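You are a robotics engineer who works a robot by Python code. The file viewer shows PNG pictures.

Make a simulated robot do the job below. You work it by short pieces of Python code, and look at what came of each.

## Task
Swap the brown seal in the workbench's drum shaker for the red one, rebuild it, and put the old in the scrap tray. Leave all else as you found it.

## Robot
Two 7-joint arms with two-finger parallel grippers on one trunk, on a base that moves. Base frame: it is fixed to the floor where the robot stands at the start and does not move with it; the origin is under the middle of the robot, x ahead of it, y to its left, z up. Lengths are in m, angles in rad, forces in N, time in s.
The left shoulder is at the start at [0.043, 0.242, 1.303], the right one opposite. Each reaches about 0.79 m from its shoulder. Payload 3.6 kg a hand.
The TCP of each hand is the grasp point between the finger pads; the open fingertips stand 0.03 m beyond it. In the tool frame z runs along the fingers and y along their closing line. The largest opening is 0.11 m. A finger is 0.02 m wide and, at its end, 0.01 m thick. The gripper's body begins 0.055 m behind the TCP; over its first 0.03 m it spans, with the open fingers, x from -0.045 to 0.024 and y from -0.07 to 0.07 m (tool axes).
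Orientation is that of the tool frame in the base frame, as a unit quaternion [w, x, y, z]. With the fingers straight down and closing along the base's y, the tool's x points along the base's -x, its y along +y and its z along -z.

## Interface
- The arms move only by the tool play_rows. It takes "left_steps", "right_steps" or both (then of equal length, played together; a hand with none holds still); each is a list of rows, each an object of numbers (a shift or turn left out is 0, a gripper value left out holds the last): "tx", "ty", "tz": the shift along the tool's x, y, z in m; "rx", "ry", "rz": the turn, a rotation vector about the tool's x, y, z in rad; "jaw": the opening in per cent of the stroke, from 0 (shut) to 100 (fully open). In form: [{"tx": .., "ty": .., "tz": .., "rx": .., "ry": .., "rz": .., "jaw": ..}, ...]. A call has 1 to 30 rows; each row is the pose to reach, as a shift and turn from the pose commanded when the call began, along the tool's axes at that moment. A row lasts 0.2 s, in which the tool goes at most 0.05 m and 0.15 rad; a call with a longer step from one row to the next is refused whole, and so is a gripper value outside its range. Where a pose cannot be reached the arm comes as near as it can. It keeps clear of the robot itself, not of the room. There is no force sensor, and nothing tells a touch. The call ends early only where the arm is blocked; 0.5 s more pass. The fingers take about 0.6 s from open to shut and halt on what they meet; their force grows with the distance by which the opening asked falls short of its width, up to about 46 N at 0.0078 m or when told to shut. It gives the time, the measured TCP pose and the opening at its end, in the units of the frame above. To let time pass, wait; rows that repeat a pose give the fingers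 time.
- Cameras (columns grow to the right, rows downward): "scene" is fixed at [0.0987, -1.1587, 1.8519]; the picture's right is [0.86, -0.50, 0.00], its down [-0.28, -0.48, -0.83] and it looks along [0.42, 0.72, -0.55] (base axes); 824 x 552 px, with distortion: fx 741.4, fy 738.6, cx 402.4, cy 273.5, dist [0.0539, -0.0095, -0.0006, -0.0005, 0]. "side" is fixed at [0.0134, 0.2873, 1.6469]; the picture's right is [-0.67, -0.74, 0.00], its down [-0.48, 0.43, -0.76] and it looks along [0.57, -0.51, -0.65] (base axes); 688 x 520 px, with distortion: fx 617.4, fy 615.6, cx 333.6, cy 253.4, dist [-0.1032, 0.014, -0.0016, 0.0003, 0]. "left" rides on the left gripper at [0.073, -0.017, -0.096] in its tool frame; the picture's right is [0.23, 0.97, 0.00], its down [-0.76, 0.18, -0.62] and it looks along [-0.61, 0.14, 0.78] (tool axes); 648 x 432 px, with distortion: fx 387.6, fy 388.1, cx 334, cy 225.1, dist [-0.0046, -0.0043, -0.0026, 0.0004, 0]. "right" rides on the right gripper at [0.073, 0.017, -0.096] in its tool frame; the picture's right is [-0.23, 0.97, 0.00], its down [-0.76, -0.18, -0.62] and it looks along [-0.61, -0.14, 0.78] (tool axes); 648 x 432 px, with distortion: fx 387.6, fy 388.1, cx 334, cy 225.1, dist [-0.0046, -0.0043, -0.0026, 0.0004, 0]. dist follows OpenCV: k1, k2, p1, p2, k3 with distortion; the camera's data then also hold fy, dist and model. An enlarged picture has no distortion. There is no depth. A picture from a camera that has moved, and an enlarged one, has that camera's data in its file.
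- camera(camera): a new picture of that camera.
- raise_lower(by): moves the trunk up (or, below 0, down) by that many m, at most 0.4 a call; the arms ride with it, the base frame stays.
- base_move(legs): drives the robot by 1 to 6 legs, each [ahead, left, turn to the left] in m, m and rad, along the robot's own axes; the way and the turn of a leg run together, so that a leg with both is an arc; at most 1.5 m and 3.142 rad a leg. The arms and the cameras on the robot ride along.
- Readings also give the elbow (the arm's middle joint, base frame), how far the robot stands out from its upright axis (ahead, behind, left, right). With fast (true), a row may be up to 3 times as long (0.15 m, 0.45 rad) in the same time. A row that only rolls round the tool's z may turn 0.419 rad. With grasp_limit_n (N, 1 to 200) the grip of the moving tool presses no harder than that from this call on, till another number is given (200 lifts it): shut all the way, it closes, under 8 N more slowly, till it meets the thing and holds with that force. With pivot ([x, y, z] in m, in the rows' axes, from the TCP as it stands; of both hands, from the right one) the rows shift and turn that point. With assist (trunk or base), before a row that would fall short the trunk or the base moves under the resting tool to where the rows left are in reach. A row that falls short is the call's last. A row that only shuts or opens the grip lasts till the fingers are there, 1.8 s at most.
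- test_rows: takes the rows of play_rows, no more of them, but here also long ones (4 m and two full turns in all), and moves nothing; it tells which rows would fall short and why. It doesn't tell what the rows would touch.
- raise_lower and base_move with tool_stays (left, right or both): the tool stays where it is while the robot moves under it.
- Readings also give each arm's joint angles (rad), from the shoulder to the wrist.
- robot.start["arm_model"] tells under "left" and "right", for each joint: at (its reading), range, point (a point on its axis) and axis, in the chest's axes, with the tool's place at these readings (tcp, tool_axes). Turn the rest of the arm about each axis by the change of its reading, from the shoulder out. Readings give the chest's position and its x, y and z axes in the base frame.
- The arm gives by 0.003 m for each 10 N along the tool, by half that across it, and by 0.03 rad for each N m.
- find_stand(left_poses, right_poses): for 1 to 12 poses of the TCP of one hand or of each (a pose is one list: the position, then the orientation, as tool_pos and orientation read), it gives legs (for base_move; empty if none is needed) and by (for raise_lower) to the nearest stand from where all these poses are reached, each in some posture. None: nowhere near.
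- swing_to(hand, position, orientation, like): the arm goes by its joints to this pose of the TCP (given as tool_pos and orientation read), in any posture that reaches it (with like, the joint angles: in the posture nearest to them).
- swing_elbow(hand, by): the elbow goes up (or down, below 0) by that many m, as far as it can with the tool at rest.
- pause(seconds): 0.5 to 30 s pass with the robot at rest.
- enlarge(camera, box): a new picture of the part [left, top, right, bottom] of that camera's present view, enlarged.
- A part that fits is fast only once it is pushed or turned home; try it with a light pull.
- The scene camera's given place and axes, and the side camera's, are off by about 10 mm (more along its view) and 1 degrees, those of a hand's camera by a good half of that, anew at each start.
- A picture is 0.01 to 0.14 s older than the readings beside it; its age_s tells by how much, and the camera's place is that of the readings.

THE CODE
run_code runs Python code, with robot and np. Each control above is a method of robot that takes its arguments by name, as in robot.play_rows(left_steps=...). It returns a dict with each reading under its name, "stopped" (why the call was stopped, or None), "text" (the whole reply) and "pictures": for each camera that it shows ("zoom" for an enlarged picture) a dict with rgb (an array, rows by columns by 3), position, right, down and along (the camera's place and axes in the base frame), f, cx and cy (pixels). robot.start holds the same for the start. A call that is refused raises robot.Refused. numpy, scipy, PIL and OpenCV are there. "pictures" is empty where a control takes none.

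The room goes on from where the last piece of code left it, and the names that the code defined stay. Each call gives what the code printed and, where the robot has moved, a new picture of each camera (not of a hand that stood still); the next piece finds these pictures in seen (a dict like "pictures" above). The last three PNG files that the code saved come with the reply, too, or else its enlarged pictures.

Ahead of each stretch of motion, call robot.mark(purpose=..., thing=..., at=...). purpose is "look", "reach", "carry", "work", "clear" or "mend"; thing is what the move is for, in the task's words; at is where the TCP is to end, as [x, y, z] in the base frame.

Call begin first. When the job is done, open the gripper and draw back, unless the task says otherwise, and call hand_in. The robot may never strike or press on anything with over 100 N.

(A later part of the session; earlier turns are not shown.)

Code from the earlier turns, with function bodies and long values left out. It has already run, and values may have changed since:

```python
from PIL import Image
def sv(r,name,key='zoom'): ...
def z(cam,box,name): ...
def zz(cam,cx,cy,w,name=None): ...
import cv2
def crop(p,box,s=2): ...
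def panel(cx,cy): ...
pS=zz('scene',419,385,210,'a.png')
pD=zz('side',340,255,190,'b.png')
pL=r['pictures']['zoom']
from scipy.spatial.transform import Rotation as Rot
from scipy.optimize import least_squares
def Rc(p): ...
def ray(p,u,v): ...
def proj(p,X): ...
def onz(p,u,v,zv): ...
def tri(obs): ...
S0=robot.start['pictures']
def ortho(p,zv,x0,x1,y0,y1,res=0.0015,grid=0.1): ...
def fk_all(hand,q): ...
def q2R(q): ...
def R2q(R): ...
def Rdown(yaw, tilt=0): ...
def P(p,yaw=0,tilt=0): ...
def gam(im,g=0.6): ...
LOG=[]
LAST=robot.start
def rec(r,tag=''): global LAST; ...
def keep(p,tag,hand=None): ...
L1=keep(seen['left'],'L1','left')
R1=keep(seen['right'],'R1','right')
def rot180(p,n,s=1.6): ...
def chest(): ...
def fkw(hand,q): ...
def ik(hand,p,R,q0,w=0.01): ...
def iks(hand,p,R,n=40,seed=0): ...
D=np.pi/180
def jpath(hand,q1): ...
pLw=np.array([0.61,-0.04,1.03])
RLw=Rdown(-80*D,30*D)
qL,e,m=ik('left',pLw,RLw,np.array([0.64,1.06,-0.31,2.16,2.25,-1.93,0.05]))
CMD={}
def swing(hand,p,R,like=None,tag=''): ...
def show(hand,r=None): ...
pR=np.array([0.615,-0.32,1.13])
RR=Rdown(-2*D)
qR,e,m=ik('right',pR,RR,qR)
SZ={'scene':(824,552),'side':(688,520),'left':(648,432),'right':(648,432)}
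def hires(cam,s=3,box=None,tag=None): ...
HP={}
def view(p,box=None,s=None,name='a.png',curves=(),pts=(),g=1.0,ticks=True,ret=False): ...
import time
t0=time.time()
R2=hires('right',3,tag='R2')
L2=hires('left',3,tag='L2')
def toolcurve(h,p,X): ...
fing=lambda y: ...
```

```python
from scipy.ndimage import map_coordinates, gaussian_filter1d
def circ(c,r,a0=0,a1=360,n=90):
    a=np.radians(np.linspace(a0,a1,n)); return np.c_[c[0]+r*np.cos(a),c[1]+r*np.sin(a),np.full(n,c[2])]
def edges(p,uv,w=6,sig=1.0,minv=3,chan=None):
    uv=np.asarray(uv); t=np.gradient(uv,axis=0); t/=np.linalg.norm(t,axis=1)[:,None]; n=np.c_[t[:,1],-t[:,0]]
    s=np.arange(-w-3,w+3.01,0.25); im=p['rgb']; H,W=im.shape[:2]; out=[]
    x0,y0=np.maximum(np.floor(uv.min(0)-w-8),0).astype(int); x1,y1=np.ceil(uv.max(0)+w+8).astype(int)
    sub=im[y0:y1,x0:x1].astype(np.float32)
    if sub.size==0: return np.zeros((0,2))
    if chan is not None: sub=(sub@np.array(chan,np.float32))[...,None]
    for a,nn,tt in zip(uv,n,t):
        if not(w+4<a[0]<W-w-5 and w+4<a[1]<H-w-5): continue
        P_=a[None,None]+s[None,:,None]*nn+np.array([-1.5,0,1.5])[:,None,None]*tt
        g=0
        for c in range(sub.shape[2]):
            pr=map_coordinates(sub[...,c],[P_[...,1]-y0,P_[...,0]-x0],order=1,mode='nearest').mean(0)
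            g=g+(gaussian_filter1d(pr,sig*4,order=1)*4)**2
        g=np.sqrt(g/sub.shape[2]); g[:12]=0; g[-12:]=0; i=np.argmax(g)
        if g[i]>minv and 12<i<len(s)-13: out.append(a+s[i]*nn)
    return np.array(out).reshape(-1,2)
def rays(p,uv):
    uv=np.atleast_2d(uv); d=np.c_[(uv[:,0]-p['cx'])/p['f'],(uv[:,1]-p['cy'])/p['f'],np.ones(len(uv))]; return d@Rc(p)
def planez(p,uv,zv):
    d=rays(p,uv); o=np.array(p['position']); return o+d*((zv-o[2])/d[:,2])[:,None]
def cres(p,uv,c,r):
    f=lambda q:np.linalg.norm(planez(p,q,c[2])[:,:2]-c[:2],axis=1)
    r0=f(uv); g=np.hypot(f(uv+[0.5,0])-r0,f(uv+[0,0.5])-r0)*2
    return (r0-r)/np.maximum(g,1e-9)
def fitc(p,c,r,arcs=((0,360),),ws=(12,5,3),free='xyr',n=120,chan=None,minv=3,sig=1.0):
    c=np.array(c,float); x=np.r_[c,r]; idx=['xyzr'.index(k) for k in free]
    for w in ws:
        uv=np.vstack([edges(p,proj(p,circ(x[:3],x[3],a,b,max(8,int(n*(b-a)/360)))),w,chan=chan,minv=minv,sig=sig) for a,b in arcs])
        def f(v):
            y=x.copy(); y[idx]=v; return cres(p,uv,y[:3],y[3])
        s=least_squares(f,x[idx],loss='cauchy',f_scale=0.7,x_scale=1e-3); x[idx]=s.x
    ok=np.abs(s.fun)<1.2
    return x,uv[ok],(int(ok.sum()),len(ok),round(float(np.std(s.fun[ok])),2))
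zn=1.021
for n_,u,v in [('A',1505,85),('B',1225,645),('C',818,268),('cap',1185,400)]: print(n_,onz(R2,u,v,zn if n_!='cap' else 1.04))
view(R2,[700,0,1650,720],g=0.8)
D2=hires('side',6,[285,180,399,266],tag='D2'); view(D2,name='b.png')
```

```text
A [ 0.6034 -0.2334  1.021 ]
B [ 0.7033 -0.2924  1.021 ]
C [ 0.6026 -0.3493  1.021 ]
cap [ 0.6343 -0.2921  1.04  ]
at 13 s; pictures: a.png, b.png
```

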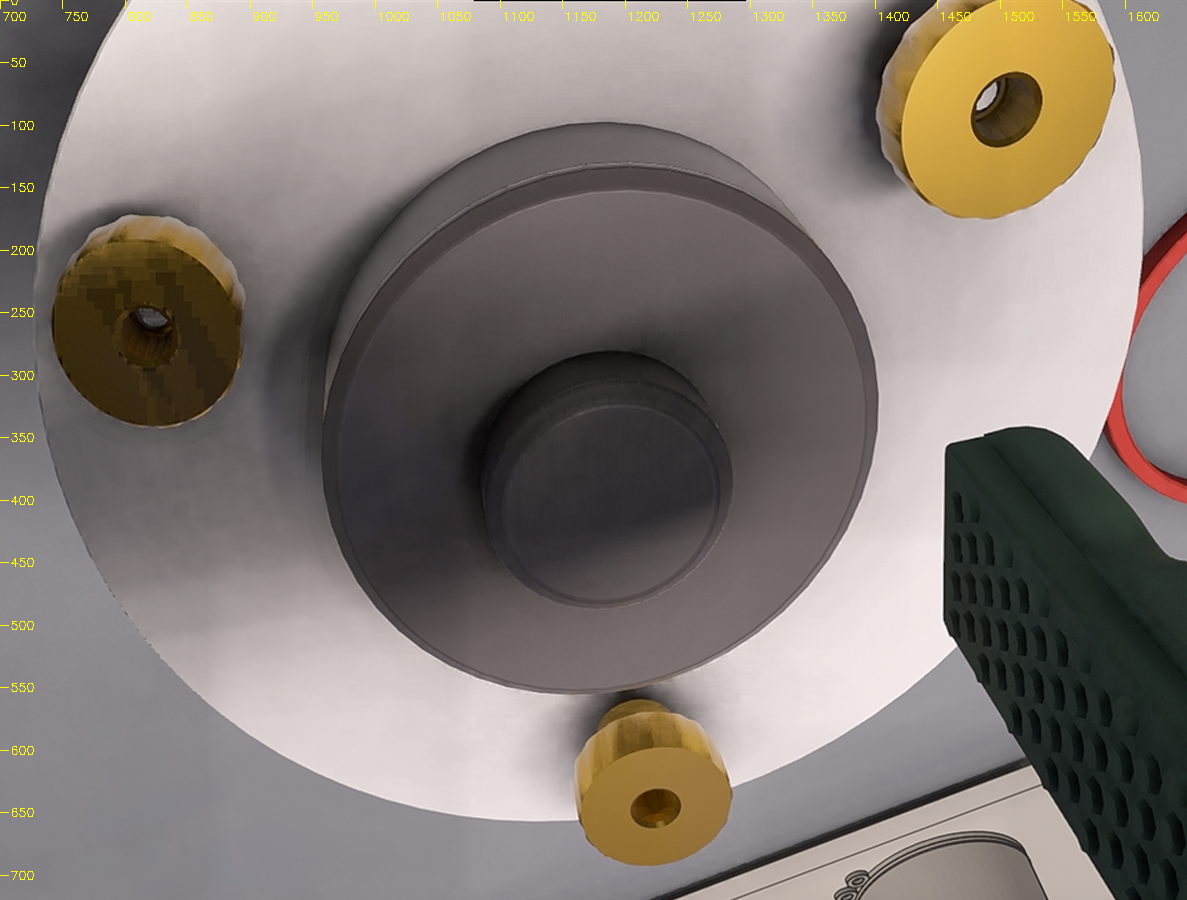

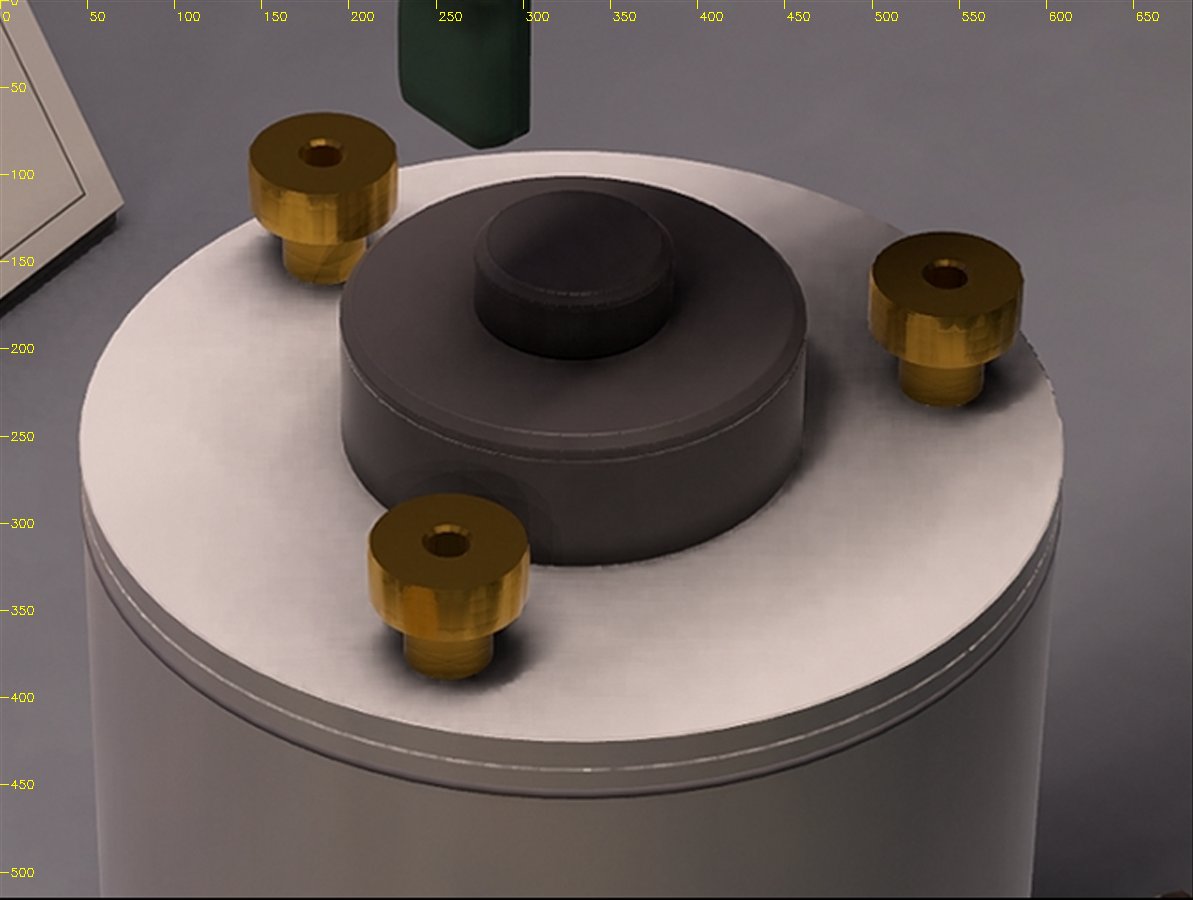

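```python
def pin(p,s,cam,tag,state=None,cmd=None):
    H,W=p['rgb'].shape[:2]; K=np.array([[p['f'],0,p['cx']],[0,p.get('fy',p['f']),p['cy']],[0,0,1]])
    K2=np.array([[p['f']*s,0,p['cx']*s],[0,p['f']*s,p['cy']*s],[0,0,1]])
    m1,m2=cv2.initUndistortRectifyMap(K,np.array(p.get('dist',np.zeros(5)),float),None,K2,(int(W*s),int(H*s)),cv2.CV_32FC1)
    q={k:p[k] for k in('position','right','down','along')}; q.update(f=K2[0,0],cx=K2[0,2],cy=K2[1,2],rgb=cv2.remap(p['rgb'],m1,m2,cv2.INTER_CUBIC),cam=cam,tag=tag,state=state,cmd=cmd or {})
    HP[tag]=q; return q
st0={k:v for k,v in robot.start.items() if k not in('pictures','text')}
pin(S0['left'],3,'left','L0',st0); pin(S0['right'],3,'right','R0',st0); pin(L1,3,'left','L1',L1['state']); pin(R1,3,'right','R1',R1['state'])
pin(S0['scene'],2,'scene','S0'); pin(S0['side'],2,'side','D0'); pin(pS,1,'scene','Sz'); pin(pD,1,'side','Dz'); pin(pL,1,'left','L0z',st0)
view(HP['L1'],[500,0,1700,900],name='a.png'); view(HP['L2'],[400,0,1944,1000],name='b.png'); view(HP['L0'],[0,0,1200,900],name='c.png')
```

```text
at 13 s; pictures: a.png, b.png, c.png
```

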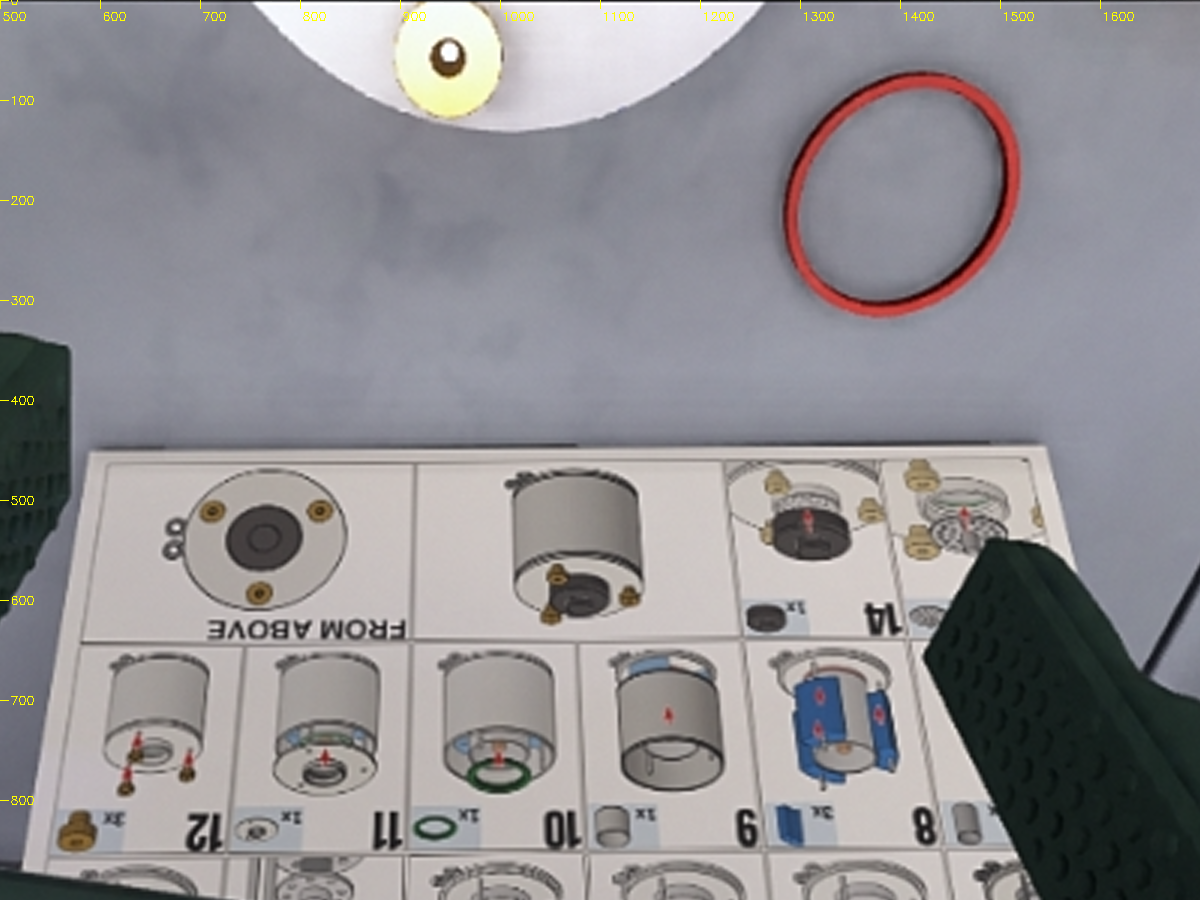

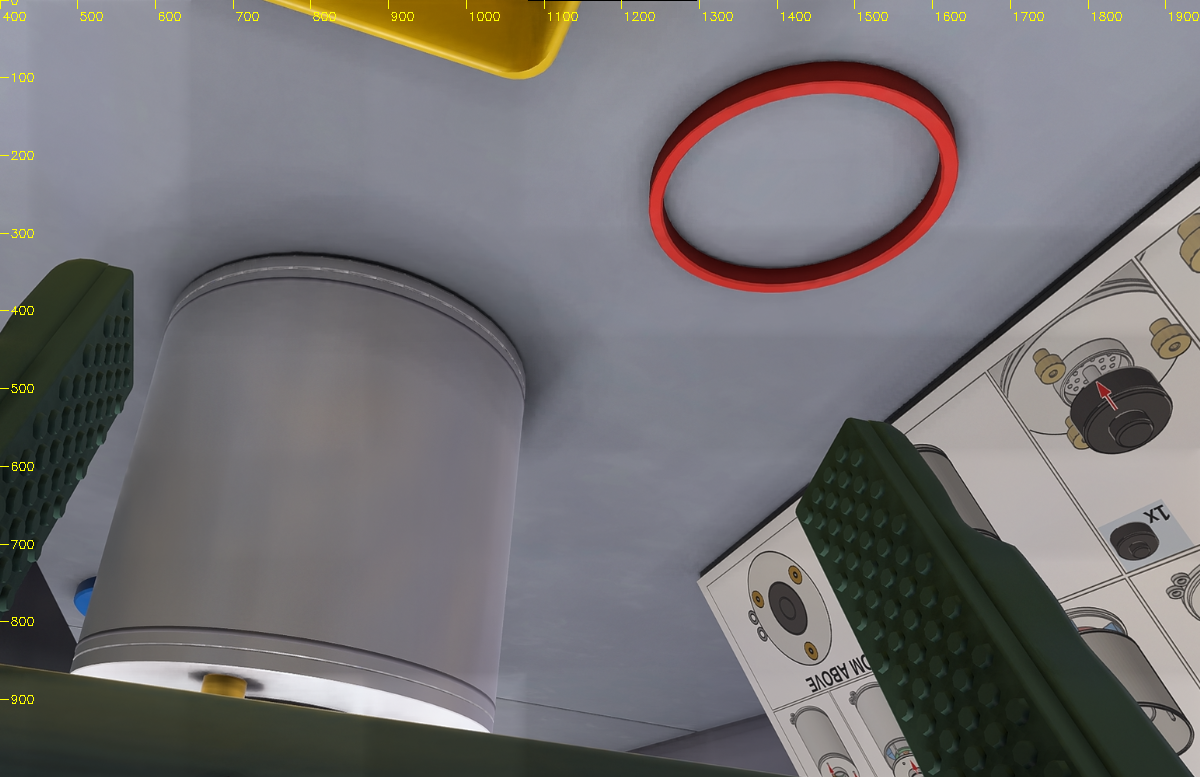

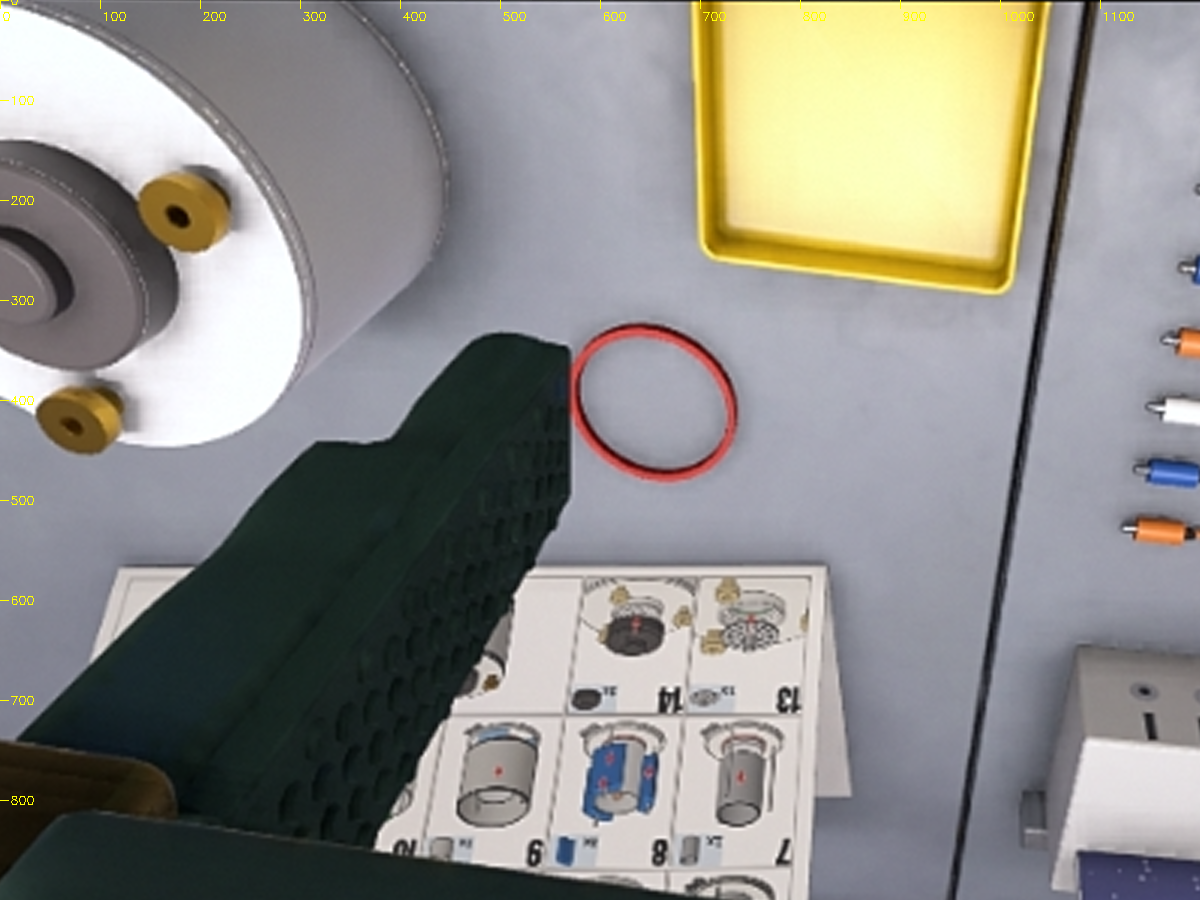

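```python
Dc=hires('side',3,[55,60,310,320],tag='Dc')
sc,sd=S0['scene'],S0['side']
cor={k:tri([(sc,*a),(sd,*b)]) for k,a,b in [('BR',(571,411),(299,203)),('BL',(421,315),(155,308)),('TL',(473,195),(66,159)),('TR',(640,271),(234,74))]}
print(cor)
cO=cor['BL'][0]; cU=cor['BR'][0]-cO; cW=np.linalg.norm(cU); cU/=cW; cV=cor['TL'][0]-cO; cV-=cU*(cV@cU); cH=np.linalg.norm(cV); cV/=cH; print(cW,cH)
def cardwarp(p,O,U,V,res=0.0006,pad=0.04):
    a=np.arange(-pad,cW+pad,res); b=np.arange(cH+pad,-pad,-res); A,B=np.meshgrid(a,b)
    X=O+A.ravel()[:,None]*U+B.ravel()[:,None]*V
    uv=proj(p,X).astype(np.float32).reshape(*A.shape,2)
    sc_=np.linalg.norm(uv[A.shape[0]//2,A.shape[1]//2]-uv[A.shape[0]//2,A.shape[1]//2+1])
    im=cv2.cvtColor(p['rgb'],cv2.COLOR_RGB2GRAY).astype(np.float32)
    if sc_>1.2: im=cv2.GaussianBlur(im,(0,0),sc_*0.4)
    return cv2.GaussianBlur(cv2.remap(im,uv[...,0],uv[...,1],cv2.INTER_LINEAR),(0,0),1.3),uv
ws=[cardwarp(HP[t],cO,cU,cV)[0] for t in('L1','L0','L2','R2','S0','Dc')]
Image.fromarray(cv2.resize(np.vstack([np.hstack(ws[:3]),np.hstack(ws[3:])]).astype(np.uint8),None,fx=0.55,fy=0.55)).save('a.png')
```

```text
{'BR': (array([ 0.9077, -0.4162,  0.8369]), array([0.0009, 0.0009])), 'BL': (array([ 0.8241, -0.0033,  0.8375]), array([0.0031, 0.0031])), 'TL': (array([0.9746, 0.0273, 1.0986]), array([0.0081, 0.0081])), 'TR': (array([ 1.0636, -0.3833,  1.0985]), array([0.0062, 0.0062]))}
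0.421233918719314 0.3029616307990984
at 13 s; pictures: a.png
```

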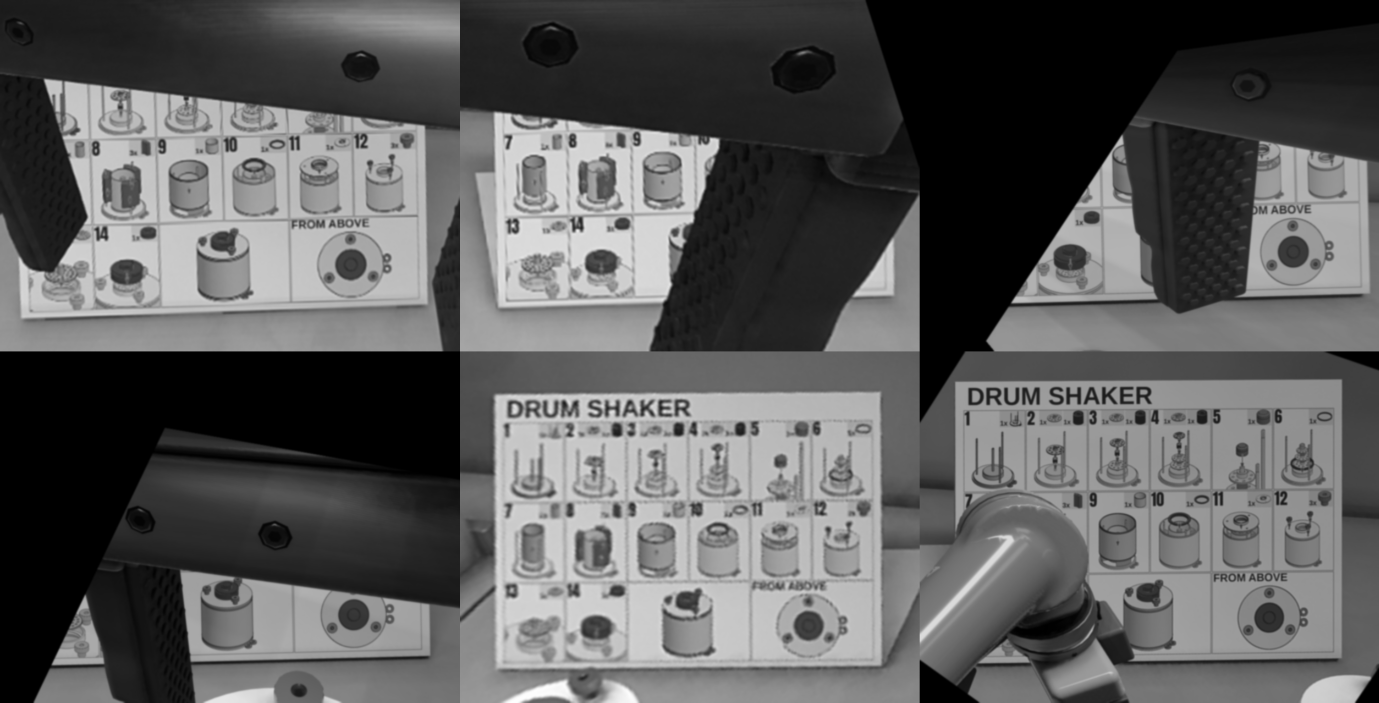

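```python
from scipy.optimize import least_squares
def orth(M):
    U,_,Vt=np.linalg.svd(M); return U@Vt
NOM={'right':(np.array([0.073,0.017,-0.096]),orth(np.array([[-0.2263,0.974,0],[-0.762,-0.177,-0.6229],[-0.6067,-0.141,0.7823]]))),
     'left':(np.array([0.073,-0.017,-0.096]),orth(np.array([[0.2263,0.974,0],[-0.762,0.177,-0.6229],[-0.6067,0.141,0.7823]])))}
def toolprior(p):
    h=p['cam']; s=p['state']; ps=[np.array(s[h+'_tool_pos'])]; Rs=[q2R(s[h+'_orientation'])]
    Rt=Rc(p).T@NOM[h][1]; ps.append(np.array(p['position'])-Rt@NOM[h][0]); Rs.append(Rt); w=[1,0.6]; wr=[1,1]
    if h in p['cmd']: ps.append(p['cmd'][h][0]); Rs.append(p['cmd'][h][1]); w.append(1); wr.append(0.3)
    return np.average(ps,axis=0,weights=w),Rot.from_matrix(Rs).mean(weights=wr).as_matrix()
PAR={}; PRI={}
def addp(n,v,sig=None):
    PAR[n]=np.array(v,float)
    if sig is not None: PRI[n]=(np.array(v,float),np.array(sig,float)*np.ones(len(v)))
for h in('left','right'): addp('he_'+h,np.zeros(6),[.004]*3+[.008]*3)
for h in('scene','side'): addp('he_'+h,np.zeros(6),[.012]*3+[.016]*3)
def cal(p,Pm=None):
    Pm=Pm or PAR; h=p['cam']; e=Pm['he_'+h]
    if h in NOM:
        if 'tp' not in p: p['tp']=toolprior(p)
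        tp,tR=p['tp']; d=Pm.get('n_'+str(p['tag']))
        if d is not None: tp=tp+d[:3]; tR=Rot.from_rotvec(d[3:]).as_matrix()@tR
        pos=tp+tR@(NOM[h][0]+e[:3]); M=(tR@Rot.from_rotvec(e[3:]).as_matrix()@NOM[h][1].T).T
    else:
        pos=np.array(p['position'])+e[:3]; M=(Rot.from_rotvec(e[3:]).as_matrix()@Rc(p).T).T; tp=tR=None
    return dict(position=pos,right=M[0],down=M[1],along=M[2],f=p['f'],cx=p['cx'],cy=p['cy'],rgb=p['rgb'],tool=(tp,tR))
def intool(p,Pm=None):
    Pm=Pm or PAR; h=p['cam']; e=Pm['he_'+h]; M=(Rot.from_rotvec(e[3:]).as_matrix()@NOM[h][1].T).T
    return dict(position=NOM[h][0]+e[:3],right=M[0],down=M[1],along=M[2],f=p['f'],cx=p['cx'],cy=p['cy'],rgb=p['rgb'])
OBS=[]  # (tag, fn(Pm,cam)->residual/sigma, name)
def addobs(tag,fn,name):
    global OBS
    OBS=[o for o in OBS if not(o[0]==tag and o[2]==name)]; OBS.append((tag,fn,name))
    if HP[tag]['cam'] in NOM and 'n_'+tag not in PAR: addp('n_'+tag,np.zeros(6),[.0006]*3+[.0013]*3)
def solve(verbose=True,names=None):
    names=names or list(PAR); off=np.cumsum([0]+[len(PAR[n]) for n in names])
    def unpack(x):
        Pm=dict(PAR); Pm.update({n:x[off[i]:off[i+1]] for i,n in enumerate(names)}); return Pm
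    def parts(Pm):
        cams={t:cal(HP[t],Pm) for t in set(o[0] for o in OBS)}
        return [np.ravel(fn(Pm,cams[t])) for t,fn,_ in OBS]
    def f(x):
        Pm=unpack(x); r=np.concatenate(parts(Pm)); r=np.sign(r)*np.sqrt(4*np.log1p(r*r/4))
        return np.concatenate([r]+[(Pm[n]-PRI[n][0])/PRI[n][1] for n in names if n in PRI])
    s=least_squares(f,np.concatenate([PAR[n] for n in names]),x_scale='jac',max_nfev=40)
    PAR.update(unpack(s.x)); cov=np.linalg.pinv(s.jac.T@s.jac,rcond=1e-14); sd=np.sqrt(np.diag(cov))
    global SD; SD={n:sd[off[i]:off[i+1]] for i,n in enumerate(names)}
    if verbose: print('res',[(o[0],o[2],round(float(np.sqrt(np.mean(r**2))),1)) for o,r in zip(OBS,parts(PAR))])
def rep(*ns):
    for n in ns: print(n,(PAR[n]*1000).round(1),'+-',(SD[n]*1000).round(1))
# card features
cR0=np.c_[cU,cV,np.cross(cU,cV)]
addp('card',np.zeros(6),[.03]*3+[.05]*3); addp('cardA',np.zeros(5),[.05]*5)
def cardX(Pm,ab):
    k=Pm['cardA']; a=ab[:,0]-cW/2;b=ab[:,1]-cH/2; w=1+k[3]*a+k[4]*b
    a,b=((1+k[0])*a+k[1]*b)/w+cW/2,((1+k[2])*b)/w+cH/2
    R=Rot.from_rotvec(Pm['card'][3:]).as_matrix()@cR0
    return cO+Pm['card'][:3]+a[:,None]*R[:,0]+b[:,None]*R[:,1]
res_,pad_=0.0006,0.04
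A_,B_=np.meshgrid(np.arange(-pad_,cW+pad_,res_),np.arange(cH+pad_,-pad_,-res_))
def cwarp(c,blur=1.3):
    uv=proj(c,cardX(PAR,np.c_[A_.ravel(),B_.ravel()])).astype(np.float32).reshape(*A_.shape,2)
    i,j=A_.shape[0]//2,A_.shape[1]//2; sc_=np.linalg.norm(uv[i,j]-uv[i,j+1])
    im=cv2.cvtColor(c['rgb'],cv2.COLOR_RGB2GRAY).astype(np.float32)
    if sc_>1.2: im=cv2.GaussianBlur(im,(0,0),sc_*0.4)
    return cv2.GaussianBlur(cv2.remap(im,uv[...,0],uv[...,1],cv2.INTER_LINEAR),(0,0),blur),uv
REF,_=cwarp(HP['S0'],1.0)
def cardmatch(tag,S=50,thr=0.8,hw=28,blur=2.0):
    im,uv=cwarp(cal(HP[tag]),blur); ab=[];ob=[]
    im=cv2.copyMakeBorder(im,S,S,S,S,cv2.BORDER_CONSTANT)
    for i in range(110,A_.shape[0]-95,36):
        for j in range(105,A_.shape[1]-100,36):
            t=REF[i-hw:i+hw+1,j-hw:j+hw+1]
            gy,gx=np.gradient(t); ev=np.linalg.eigvalsh([[np.mean(gx*gx),np.mean(gx*gy)],[np.mean(gx*gy),np.mean(gy*gy)]])
            if ev[0]<6: continue
            m=cv2.matchTemplate(im[i-hw:i+hw+1+2*S,j-hw:j+hw+1+2*S],t,cv2.TM_CCOEFF_NORMED); y,x=np.unravel_index(m.argmax(),m.shape)
            if m.max()<thr or min(x,y)==0 or max(x,y)==2*S: continue
            dx=0.5*(m[y,x-1]-m[y,x+1])/(m[y,x-1]-2*m[y,x]+m[y,x+1]); dy=0.5*(m[y-1,x]-m[y+1,x])/(m[y-1,x]-2*m[y,x]+m[y+1,x])
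            ii,jj=i+y-S+dy,j+x-S+dx
            ab.append([A_[i,j],B_[i,j]]); ob.append([map_coordinates(uv[...,k],[[ii],[jj]],order=1)[0] for k in(0,1)])
    ab=np.array(ab);ob=np.array(ob)
    if len(ab)<3: print(tag,'no card'); return
    sg=HP[tag]['f']*0.0006/np.linalg.norm(cO-HP[tag]['position'])*max(1,np.sqrt(len(ab)/15))
    addobs(tag,lambda Pm,c:(proj(c,cardX(Pm,ab))-ob)/sg,'card'); print(tag,len(ab),end='; ')
for t in('L1','L0','L2','R2','S0','Dc','D0'): cardmatch(t)
# nuts and plate
addp('sh',[0.636,-0.293]); addp('bolt',[0.061,0.0]); addp('znut',[1.03]); addp('plate',[1.01,0.078])
def nutX(Pm,k): a=Pm['bolt'][1]+{'B':0,'A':120*D,'C':-120*D}[k]; return np.r_[Pm['sh']+Pm['bolt'][0]*np.array([np.cos(a),np.sin(a)]),Pm['znut']]
def ptobs(tag,name,fn,uv,sg): addobs(tag,lambda Pm,c:(proj(c,fn(Pm))[0]-uv)/sg,name)
for tag,k,uv in [('R2','A',(1505,87.5)),('R2','B',(1224.5,646.5)),('R2','C',(819,269)),('D2','A',(256.5,310)),('D2','B',(184.5,87.5)),('D2','C',(541.5,157)),('Sz','A',(299,90.5)),('Sz','B',(528,95.5)),('Sz','C',(414,223)),('L0z','A',(147,176)),('L0z','B',(65,342)),('L1','B',(948,58))]:
    ptobs(tag,'nut'+k,lambda Pm,k=k:nutX(Pm,k),np.array(uv),1.0)
for t in ('L0','L0z','L1'): PRI['n_'+t]=(np.zeros(6),np.array([.001]*3+[.002]*3))
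solve(); 
for t in('L1','L0','L2','R2','S0','Dc','D0'): cardmatch(t,S=8,thr=0.85)
solve(); rep('he_left','he_right','he_scene','he_side','sh','bolt','znut')
```

```text
L1 125; L0 63; L2 56; R2 70; S0 206; Dc 157; D0 172; code20:47: RuntimeWarning: invalid value encountered in sqrt
  PAR.update(unpack(s.x)); cov=np.linalg.pinv(s.jac.T@s.jac,rcond=1e-14); sd=np.sqrt(np.diag(cov))
res [('L1', 'card', 1.5), ('L0', 'card', 2.7), ('L2', 'card', 19.6), ('R2', 'card', 22.1), ('S0', 'card', 0.1), ('Dc', 'card', 1.3), ('D0', 'card', 0.2), ('R2', 'nutA', 0.7), ('R2', 'nutB', 0.9), ('R2', 'nutC', 0.3), ('D2', 'nutA', 1.3), ('D2', 'nutB', 0.9), ('D2', 'nutC', 2.5), ('Sz', 'nutA', 2.0), ('Sz', 'nutB', 1.2), ('Sz', 'nutC', 1.2), ('L0z', 'nutA', 0.4), ('L0z', 'nutB', 0.6), ('L1', 'nutB', 0.3)]
L1 122; L0 58; L2 10; R2 17; S0 206; Dc 152; D0 170; res [('R2', 'nutA', 0.3), ('R2', 'nutB', 0.7), ('R2', 'nutC', 0.4), ('D2', 'nutA', 0.2), ('D2', 'nutB', 0.2), ('D2', 'nutC', 0.2), ('Sz', 'nutA', 0.2), ('Sz', 'nutB', 0.8), ('Sz', 'nutC', 0.4), ('L0z', 'nutA', 0.2), ('L0z', 'nutB', 0.3), ('L1', 'nutB', 0.2), ('L1', 'card', 0.1), ('L0', 'card', 0.1), ('L2', 'card', 0.4), ('R2', 'card', 0.3), ('S0', 'card', 0.0), ('Dc', 'card', 0.1), ('D0', 'card', 0.2)]
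he_left [-2.4 -3.4  2.7 -7.1  9.9  4.2] +- [1.5 1.6 2.6 2.5 2.7 3. ]
he_right [ 1.6  0.4 -1.3 -7.6 -2.8 -1. ] +- [1.4 1.8 2.6 3.1 2.6 3.4]
he_scene [-10.5  -7.1  22.4  -0.6  -8.8  11.2] +- [4.5 4.9 5.  2.8 2.6 3.3]
he_side [  2.5  -1.3  -2.1 -11.3  -1.3  -2.4] +- [3.3 3.3 3.7 2.6 2.5 3.3]
sh [ 628.3 -290.6] +- [1.2 1.7]
bolt [ 61.6 -10.3] +- [0.2 3.4]
znut [1039.6] +- [2.6]
at 13 s; pictures: none, as the robot has not moved
```

```python
def blob(p,u,v,r=70,thr=None):
    g=cv2.cvtColor(p['rgb'],cv2.COLOR_RGB2GRAY).astype(np.float32); return g
ims=[]
for p,cs in ((R2,[(158,1194),(487,1148),(1422,1017),(1874,953)]),(L2,[(180,981),(683,1046),(1697,1167)])):
    for u,v in cs: ims.append(view(p,[u-75,v-75,u+75,v+75],s=2.2,g=0.45,ret=True))
ims.append(ims[-1]*0)
Image.fromarray(np.vstack([np.hstack(ims[:4]),np.hstack(ims[4:])])).save('a.png')
view(L2,curves=[proj(intool(L2),fing(y)) for y in(-0.055,0.055)],g=0.6,name='b.png')
```

```text
at 13 s; pictures: a.png, b.png
```

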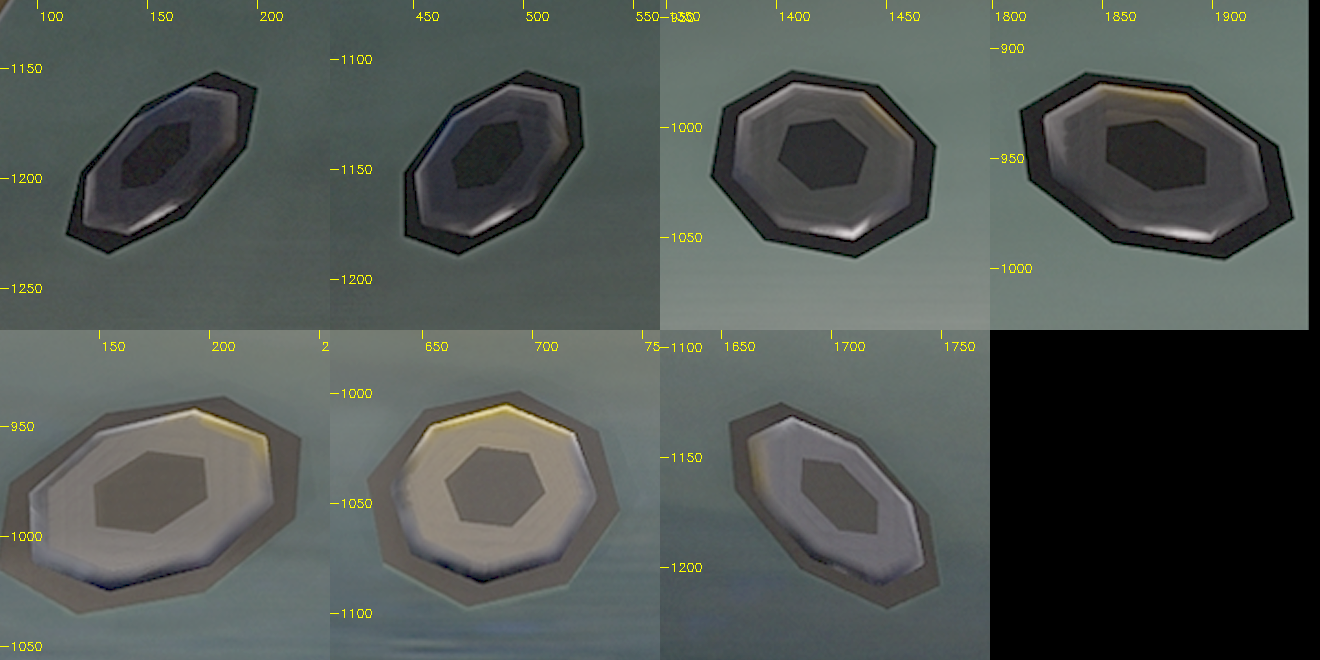

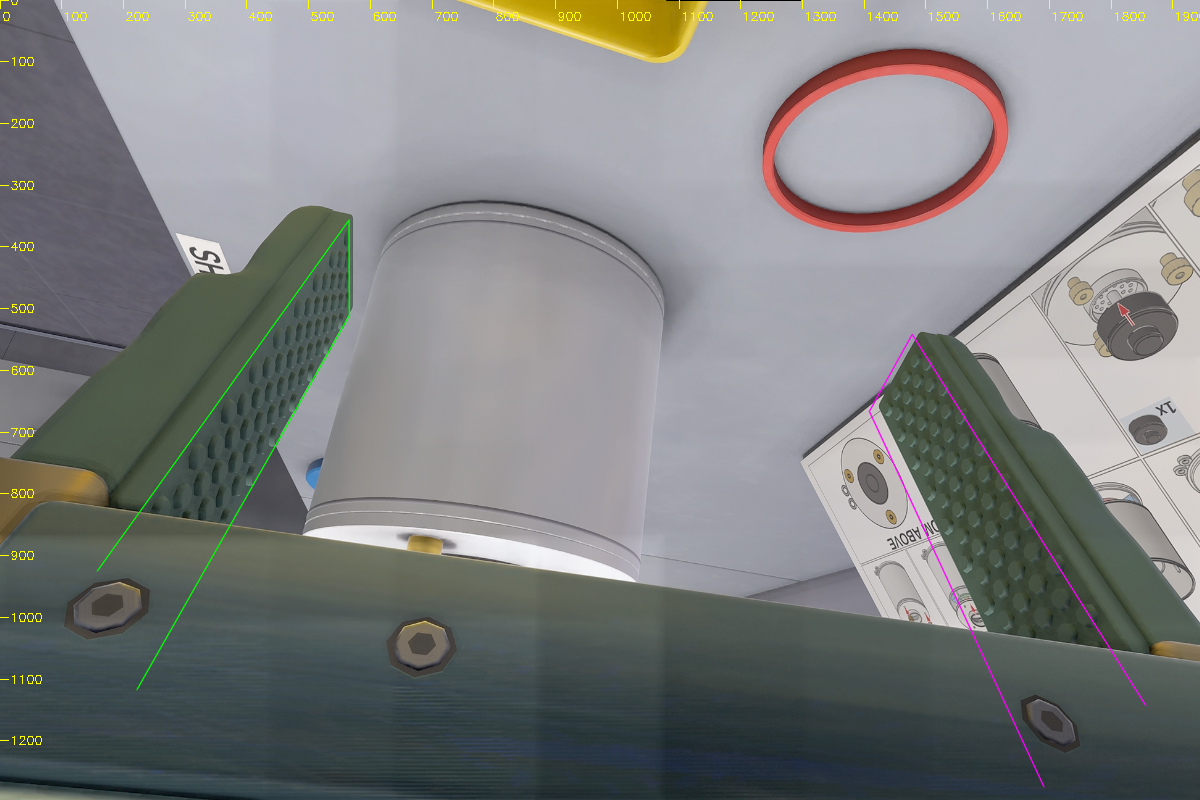

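```python
addp('scr',[0.0245,0.025,0.042,-0.062],[.001,.01,.01,.01]); addp('pad',[0.0098,0.0551,0.030],[.0004,.0002,.0004])
def scrX(Pm,k): s=Pm['scr']; return np.array([s[0],[-s[2],-s[1],s[1],s[2]][k],s[3]])
for tag,k,uv in [('R2',0,(153.9,1189.5)),('R2',1,(483.4,1143.5)),('R2',2,(1420.6,1012)),('R2',3,(1874.5,948.5)),('L2',0,(173.6,979.6)),('L2',1,(682.5,1042)),('L2',2,(1703.4,1167.5))]:
    addobs(tag,lambda Pm,c,tag=tag,k=k,uv=np.array(uv):(proj(intool(HP[tag],Pm),scrX(Pm,k))[0]-uv)/1.5,'scr%d'%k)
def lineres(c,A,B,uv):
    a,b=proj(c,np.array([A,B])); t=(b-a)/np.linalg.norm(b-a); return (uv-a)@np.array([t[1],-t[0]])
def addline(tag,name,fn,a,b,sg=1.5):
    uv=edges(HP[tag],np.linspace(a,b,25),w=8); 
    vx,vy,x0,y0=cv2.fitLine(uv.astype(np.float32),cv2.DIST_HUBER,0,.01,.01).ravel(); t=np.array([vx,vy]);o=np.array([x0,y0])
    e=np.array([o+t*((np.array(q)-o)@t) for q in(a,b)]); 
    addobs(tag,lambda Pm,c:lineres(intool(HP[tag],Pm),*fn(Pm),e)/sg,name); return e
def tipl(s): return lambda Pm:([-0.01,s*Pm['pad'][1],Pm['pad'][2]],[0.01,s*Pm['pad'][1],Pm['pad'][2]])
def farl(s): return lambda Pm:([-Pm['pad'][0],s*Pm['pad'][1],0.03],[-Pm['pad'][0],s*Pm['pad'][1],-0.02])
print(addline('R2','tip-',tipl(-1),(577,560),(625,648)),addline('R2','far-',farl(-1),(624,676),(495,1010)),addline('R2','tip+',tipl(1),(1456,372),(1455,485)),addline('R2','far+',farl(1),(1466,515),(1660,828),3))
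print(addline('L2','tip-',tipl(-1),(571,362),(570,485)),addline('L2','far-',farl(-1),(560,515),(372,835),3),addline('L2','tip+',tipl(1),(1482,552),(1430,645)),addline('L2','far+',farl(1),(1432,678),(1590,1010)))
solve(); rep('he_left','he_right','he_scene','he_side','sh','bolt','znut','scr','pad','n_R2','n_L2')
```

```text
[[577.2195 559.8803]
 [625.2195 647.8803]] [[ 625.5466  676.6066]
 [ 494.8094 1009.9253]] [[1455.2709  371.993 ]
 [1454.1836  484.9921]] [[1465.3141  515.4252]
 [1659.3242  828.4189]]
[[571.3436 362.0007]
 [571.0938 485.0022]] [[561.3398 515.7695]
 [376.5106 837.5905]] [[1480.6904  551.2678]
 [1428.6917  644.2685]] [[1431.7648  678.1147]
 [1592.9091 1008.5814]]
res [('R2', 'nutA', 0.3), ('R2', 'nutB', 0.7), ('R2', 'nutC', 0.4), ('D2', 'nutA', 0.2), ('D2', 'nutB', 0.2), ('D2', 'nutC', 0.2), ('Sz', 'nutA', 0.2), ('Sz', 'nutB', 0.8), ('Sz', 'nutC', 0.4), ('L0z', 'nutA', 0.2), ('L0z', 'nutB', 0.3), ('L1', 'nutB', 0.2), ('L1', 'card', 0.1), ('L0', 'card', 0.1), ('L2', 'card', 0.4), ('R2', 'card', 0.3), ('S0', 'card', 0.0), ('Dc', 'card', 0.1), ('D0', 'card', 0.2), ('R2', 'scr0', 22.6), ('R2', 'scr1', 22.7), ('R2', 'scr2', 26.9), ('R2', 'scr3', 62.9), ('L2', 'scr0', 39.0), ('L2', 'scr1', 13.1), ('L2', 'scr2', 19.0), ('R2', 'tip-', 6.7), ('R2', 'far-', 8.1), ('R2', 'tip+', 10.8), ('R2', 'far+', 6.3), ('L2', 'tip-', 4.8), ('L2', 'far-', 0.2), ('L2', 'tip+', 5.0), ('L2', 'far+', 12.2)]
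he_left [-2.4 -3.4  2.7 -7.1  9.9  4.2] +- [0.7 0.4 0.9 2.  2.2 2.8]
he_right [ 1.6  0.4 -1.3 -7.6 -2.8 -1. ] +- [0.8 0.7 1.1 2.8 2.3 3.2]
he_scene [-10.5  -7.1  22.4  -0.6  -8.8  11.2] +- [3.7 4.1 4.2 2.6 2.5 3.1]
he_side [  2.5  -1.3  -2.1 -11.3  -1.3  -2.4] +- [2.8 3.  2.8 2.3 2.3 3.2]
sh [ 628.3 -290.6] +- [0.7 0.7]
bolt [ 61.6 -10.3] +- [0.2 3.2]
znut [1039.6] +- [1.1]
scr [ 24.5  25.   42.  -62. ] +- [0.9 0.7 1.7 1.1]
pad [ 9.8 55.1 30. ] +- [0.4 0.2 0.4]
n_R2 [-0.   0.   0.   0.2 -0.1  0. ] +- [0.5 0.5 0.6 1.3 1.3 1.3]
n_L2 [-0.1  0.  -0.   0.1  0.1 -0.1] +- [0.6 0.6 0.6 1.3 1.3 1.2]
at 13 s; pictures: none, as the robot has not moved
```

```python
class Spy(dict):
    def __init__(s,d): dict.__init__(s,d); s.used=set()
    def __getitem__(s,k): s.used.add(k); return dict.__getitem__(s,k)
    def get(s,k,d=None):
        if k in s: s.used.add(k)
        return dict.get(s,k,d)
def solve(verbose=True,its=12,rob=3.0,thr=0.0):
    names=list(PAR); off=dict(zip(names,np.cumsum([0]+[len(PAR[n]) for n in names]))); N=sum(len(PAR[n]) for n in names)
    bytag={}
    for o in OBS: bytag.setdefault(o[0],[]).append(o)
    for it in range(its):
        Hm=np.zeros((N,N)); g=np.zeros(N); out=[]
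        for t,os_ in bytag.items():
            sp=Spy(PAR); c0=cal(HP[t],sp); camdeps=set(sp.used); cp_={}
            for n in camdeps:
                for i in range(len(PAR[n])):
                    Pm=dict(PAR); v=PAR[n].copy(); v[i]+=1e-6; Pm[n]=v; cp_[n,i]=cal(HP[t],Pm)
            for _,fn,nm in os_:
                sp=Spy(PAR); r0=np.ravel(fn(sp,c0)).astype(float); cols=[];ix=[]
                for n in sp.used|camdeps:
                    for i in range(len(PAR[n])):
                        Pm=dict(PAR); v=PAR[n].copy(); v[i]+=1e-6; Pm[n]=v
                        cols.append((np.ravel(fn(Pm,cp_.get((n,i),c0)))-r0)/1e-6); ix.append(off[n]+i)
                J=np.array(cols).T; w=1/np.maximum(1,np.abs(r0)/rob) if it<its//2 else 1/(1+(r0/rob)**2)
                Hm[np.ix_(ix,ix)]+=J.T@(J*w[:,None]); g[ix]+=J.T@(w*r0); out.append((t,nm,round(float(np.sqrt(np.mean(r0**2))),1)))
        for n in names:
            s=slice(off[n],off[n]+len(PAR[n]))
            if n in PRI: Hm[s,s]+=np.diag(1/PRI[n][1]**2); g[s]+=(PAR[n]-PRI[n][0])/PRI[n][1]**2
            else: Hm[s,s]+=np.eye(len(PAR[n]))*10
        dx=-np.linalg.solve(Hm,g)
        for n in names: PAR[n]=PAR[n]+dx[off[n]:off[n]+len(PAR[n])]
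    sd=np.sqrt(np.abs(np.diag(np.linalg.inv(Hm)))); global SD; SD={n:sd[off[n]:off[n]+len(PAR[n])] for n in names}
    if verbose: print('res',[o for o in out if o[2]>=thr])
solve(); rep('he_left','he_right','he_scene','he_side','sh','bolt','znut','scr','pad','n_R2','n_L2')
```

```text
res [('R2', 'nutA', 0.3), ('R2', 'nutB', 0.7), ('R2', 'nutC', 0.3), ('R2', 'card', 0.3), ('R2', 'scr0', 0.3), ('R2', 'scr1', 0.1), ('R2', 'scr2', 0.2), ('R2', 'scr3', 0.2), ('R2', 'tip-', 0.2), ('R2', 'far-', 0.1), ('R2', 'tip+', 0.2), ('R2', 'far+', 0.1), ('D2', 'nutA', 0.1), ('D2', 'nutB', 0.3), ('D2', 'nutC', 0.1), ('Sz', 'nutA', 0.2), ('Sz', 'nutB', 0.8), ('Sz', 'nutC', 0.5), ('L0z', 'nutA', 0.2), ('L0z', 'nutB', 0.3), ('L1', 'nutB', 0.4), ('L1', 'card', 0.1), ('L0', 'card', 0.1), ('L2', 'card', 0.3), ('L2', 'scr0', 0.0), ('L2', 'scr1', 0.0), ('L2', 'scr2', 0.1), ('L2', 'tip-', 0.1), ('L2', 'far-', 0.2), ('L2', 'tip+', 0.1), ('L2', 'far+', 0.0), ('S0', 'card', 0.0), ('Dc', 'card', 0.1), ('D0', 'card', 0.2)]
he_left [-4.1 -4.2  2.6 -6.3 12.4  4.6] +- [0.5 0.2 0.6 1.  1.8 1.3]
he_right [ 1.8 -1.5 -1.  -8.6 -2.5 -0.4] +- [0.5 0.2 0.6 0.9 2.  1.3]
he_scene [-9.9 -8.6 21.3 -0.1 -8.6 11.3] +- [2.9 3.3 3.6 2.  2.3 1.8]
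he_side [  3.3  -2.4  -2.8 -11.5  -1.2  -3.2] +- [2.1 2.5 2.5 1.8 2.1 1.9]
sh [ 628.4 -292.1] +- [0.6 0.5]
bolt [ 61.7 -10.8] +- [0.2 1.9]
znut [1039.2] +- [0.9]
scr [ 23.6  24.8  45.2 -63.4] +- [0.4 0.2 0.3 0.5]
pad [ 9.6 55.2 30. ] +- [0.4 0.2 0.4]
n_R2 [ 0.3  0.2 -0.  -0.1  0.   0.1] +- [0.5 0.5 0.5 1.2 1.2 1.2]
n_L2 [ 0.   0.1 -0.1  0.1  0.1  0.1] +- [0.6 0.6 0.5 1.3 1.2 1.2]
at 13 s; pictures: none, as the robot has not moved
```

```python
def zr(c,uv,cen,z0,r0):
    s=least_squares(lambda v:cres(c,np.array(uv,float),np.r_[cen,v[0]],v[1]),[z0,r0],x_scale=1e-3); return s.x,np.abs(s.fun).max().round(1)
cD=cal(D2); sh=PAR['sh']
print('plate top',zr(cD,[(46,250),(609,250),(328,425),(328,86.5)],sh,1.01,0.078))
print('plate line1',zr(cD,[(336,441.5),(557,372),(100,380)],sh,1.01,0.078))
print('plate line2',zr(cD,[(330,457),(100,397),(560,388)],sh,1.01,0.078))
print('cap shoulder',zr(cD,[(195,185),(462,185),(328,265)],sh,1.04,0.036))
print('cap top',zr(cD,[(328,250),(328,101),(204,175)],sh,1.04,0.036))
print('cap bottom',zr(cD,[(196,245),(461,245),(328,324)],sh,1.02,0.036))
print('knob top',zr(cD,[(329,109),(329,168.5),(278,138)],sh,1.05,0.015))
nA=nutX(PAR,'A')[:2]
print('nut top',zr(cD,[(211,310),(303,310),(257,283),(257,338)],nA,1.04,0.012)); print('nut head bot',zr(cD,[(212,338),(303,338),(257,367)],nA,1.03,0.012)); print('nut foot',zr(cD,[(232,375),(283,375),(257,389)],nA,1.02,0.006))
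cL=cal(L2)
print('base bottom',zr(cL,[(785,325),(620,395),(1060,440),(950,358)],sh,0.85,0.078),'base line2',zr(cL,[(785,358),(620,415),(950,392),(1060,478)],sh,0.85,0.078))
print('plate line2 L',zr(cL,[(650,806),(900,835),(520,826),(1020,886)],sh,1.0,0.078))
# red ring, top face
addp('ring',[0.74,-0.113,0.855]); addp('ringr',[0.0465,0.0425])
X0=tri([(cal(HP['L1']),1402,194),(cal(L2),1433,237),(cal(R2),1738,262)]); print(X0)
x,uv,st_=fitc(cL,X0[0],0.0465,ws=(10,4,2),chan=(1,0,0)); print(x,st_)
view(L2,[1200,50,1680,420],curves=[proj(cL,circ(x[:3],x[3]))],pts=[uv])
```

```text
plate top (array([1.0169, 0.0796]), np.float64(1.4))
plate line1 (array([1.0133, 0.0824]), np.float64(4.0))
plate line2 (array([1.0096, 0.0845]), np.float64(3.6))
cap shoulder (array([1.0383, 0.0373]), np.float64(1.1))
cap top (array([1.042 , 0.0349]), np.float64(1.6))
cap bottom (array([1.0182, 0.0375]), np.float64(2.1))
knob top (array([1.0539, 0.014 ]), np.float64(0.6))
nut top (array([1.039 , 0.0122]), np.float64(0.7))
nut head bot (array([1.0294, 0.0122]), np.float64(1.0))
nut foot (array([1.0177, 0.007 ]), np.float64(1.0))
base bottom (array([0.8606, 0.0803]), np.float64(0.8)) base line2 (array([0.8713, 0.0792]), np.float64(1.1))
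plate line2 L (array([1.0031, 0.0752]), np.float64(5.1))
(array([ 0.7233, -0.1095,  0.8623]), array([0.0022, 0.0018, 0.0011]))
[ 0.725  -0.1109  0.8623  0.0459] (55, 71, 0.64)
at 13 s; pictures: a.png
```

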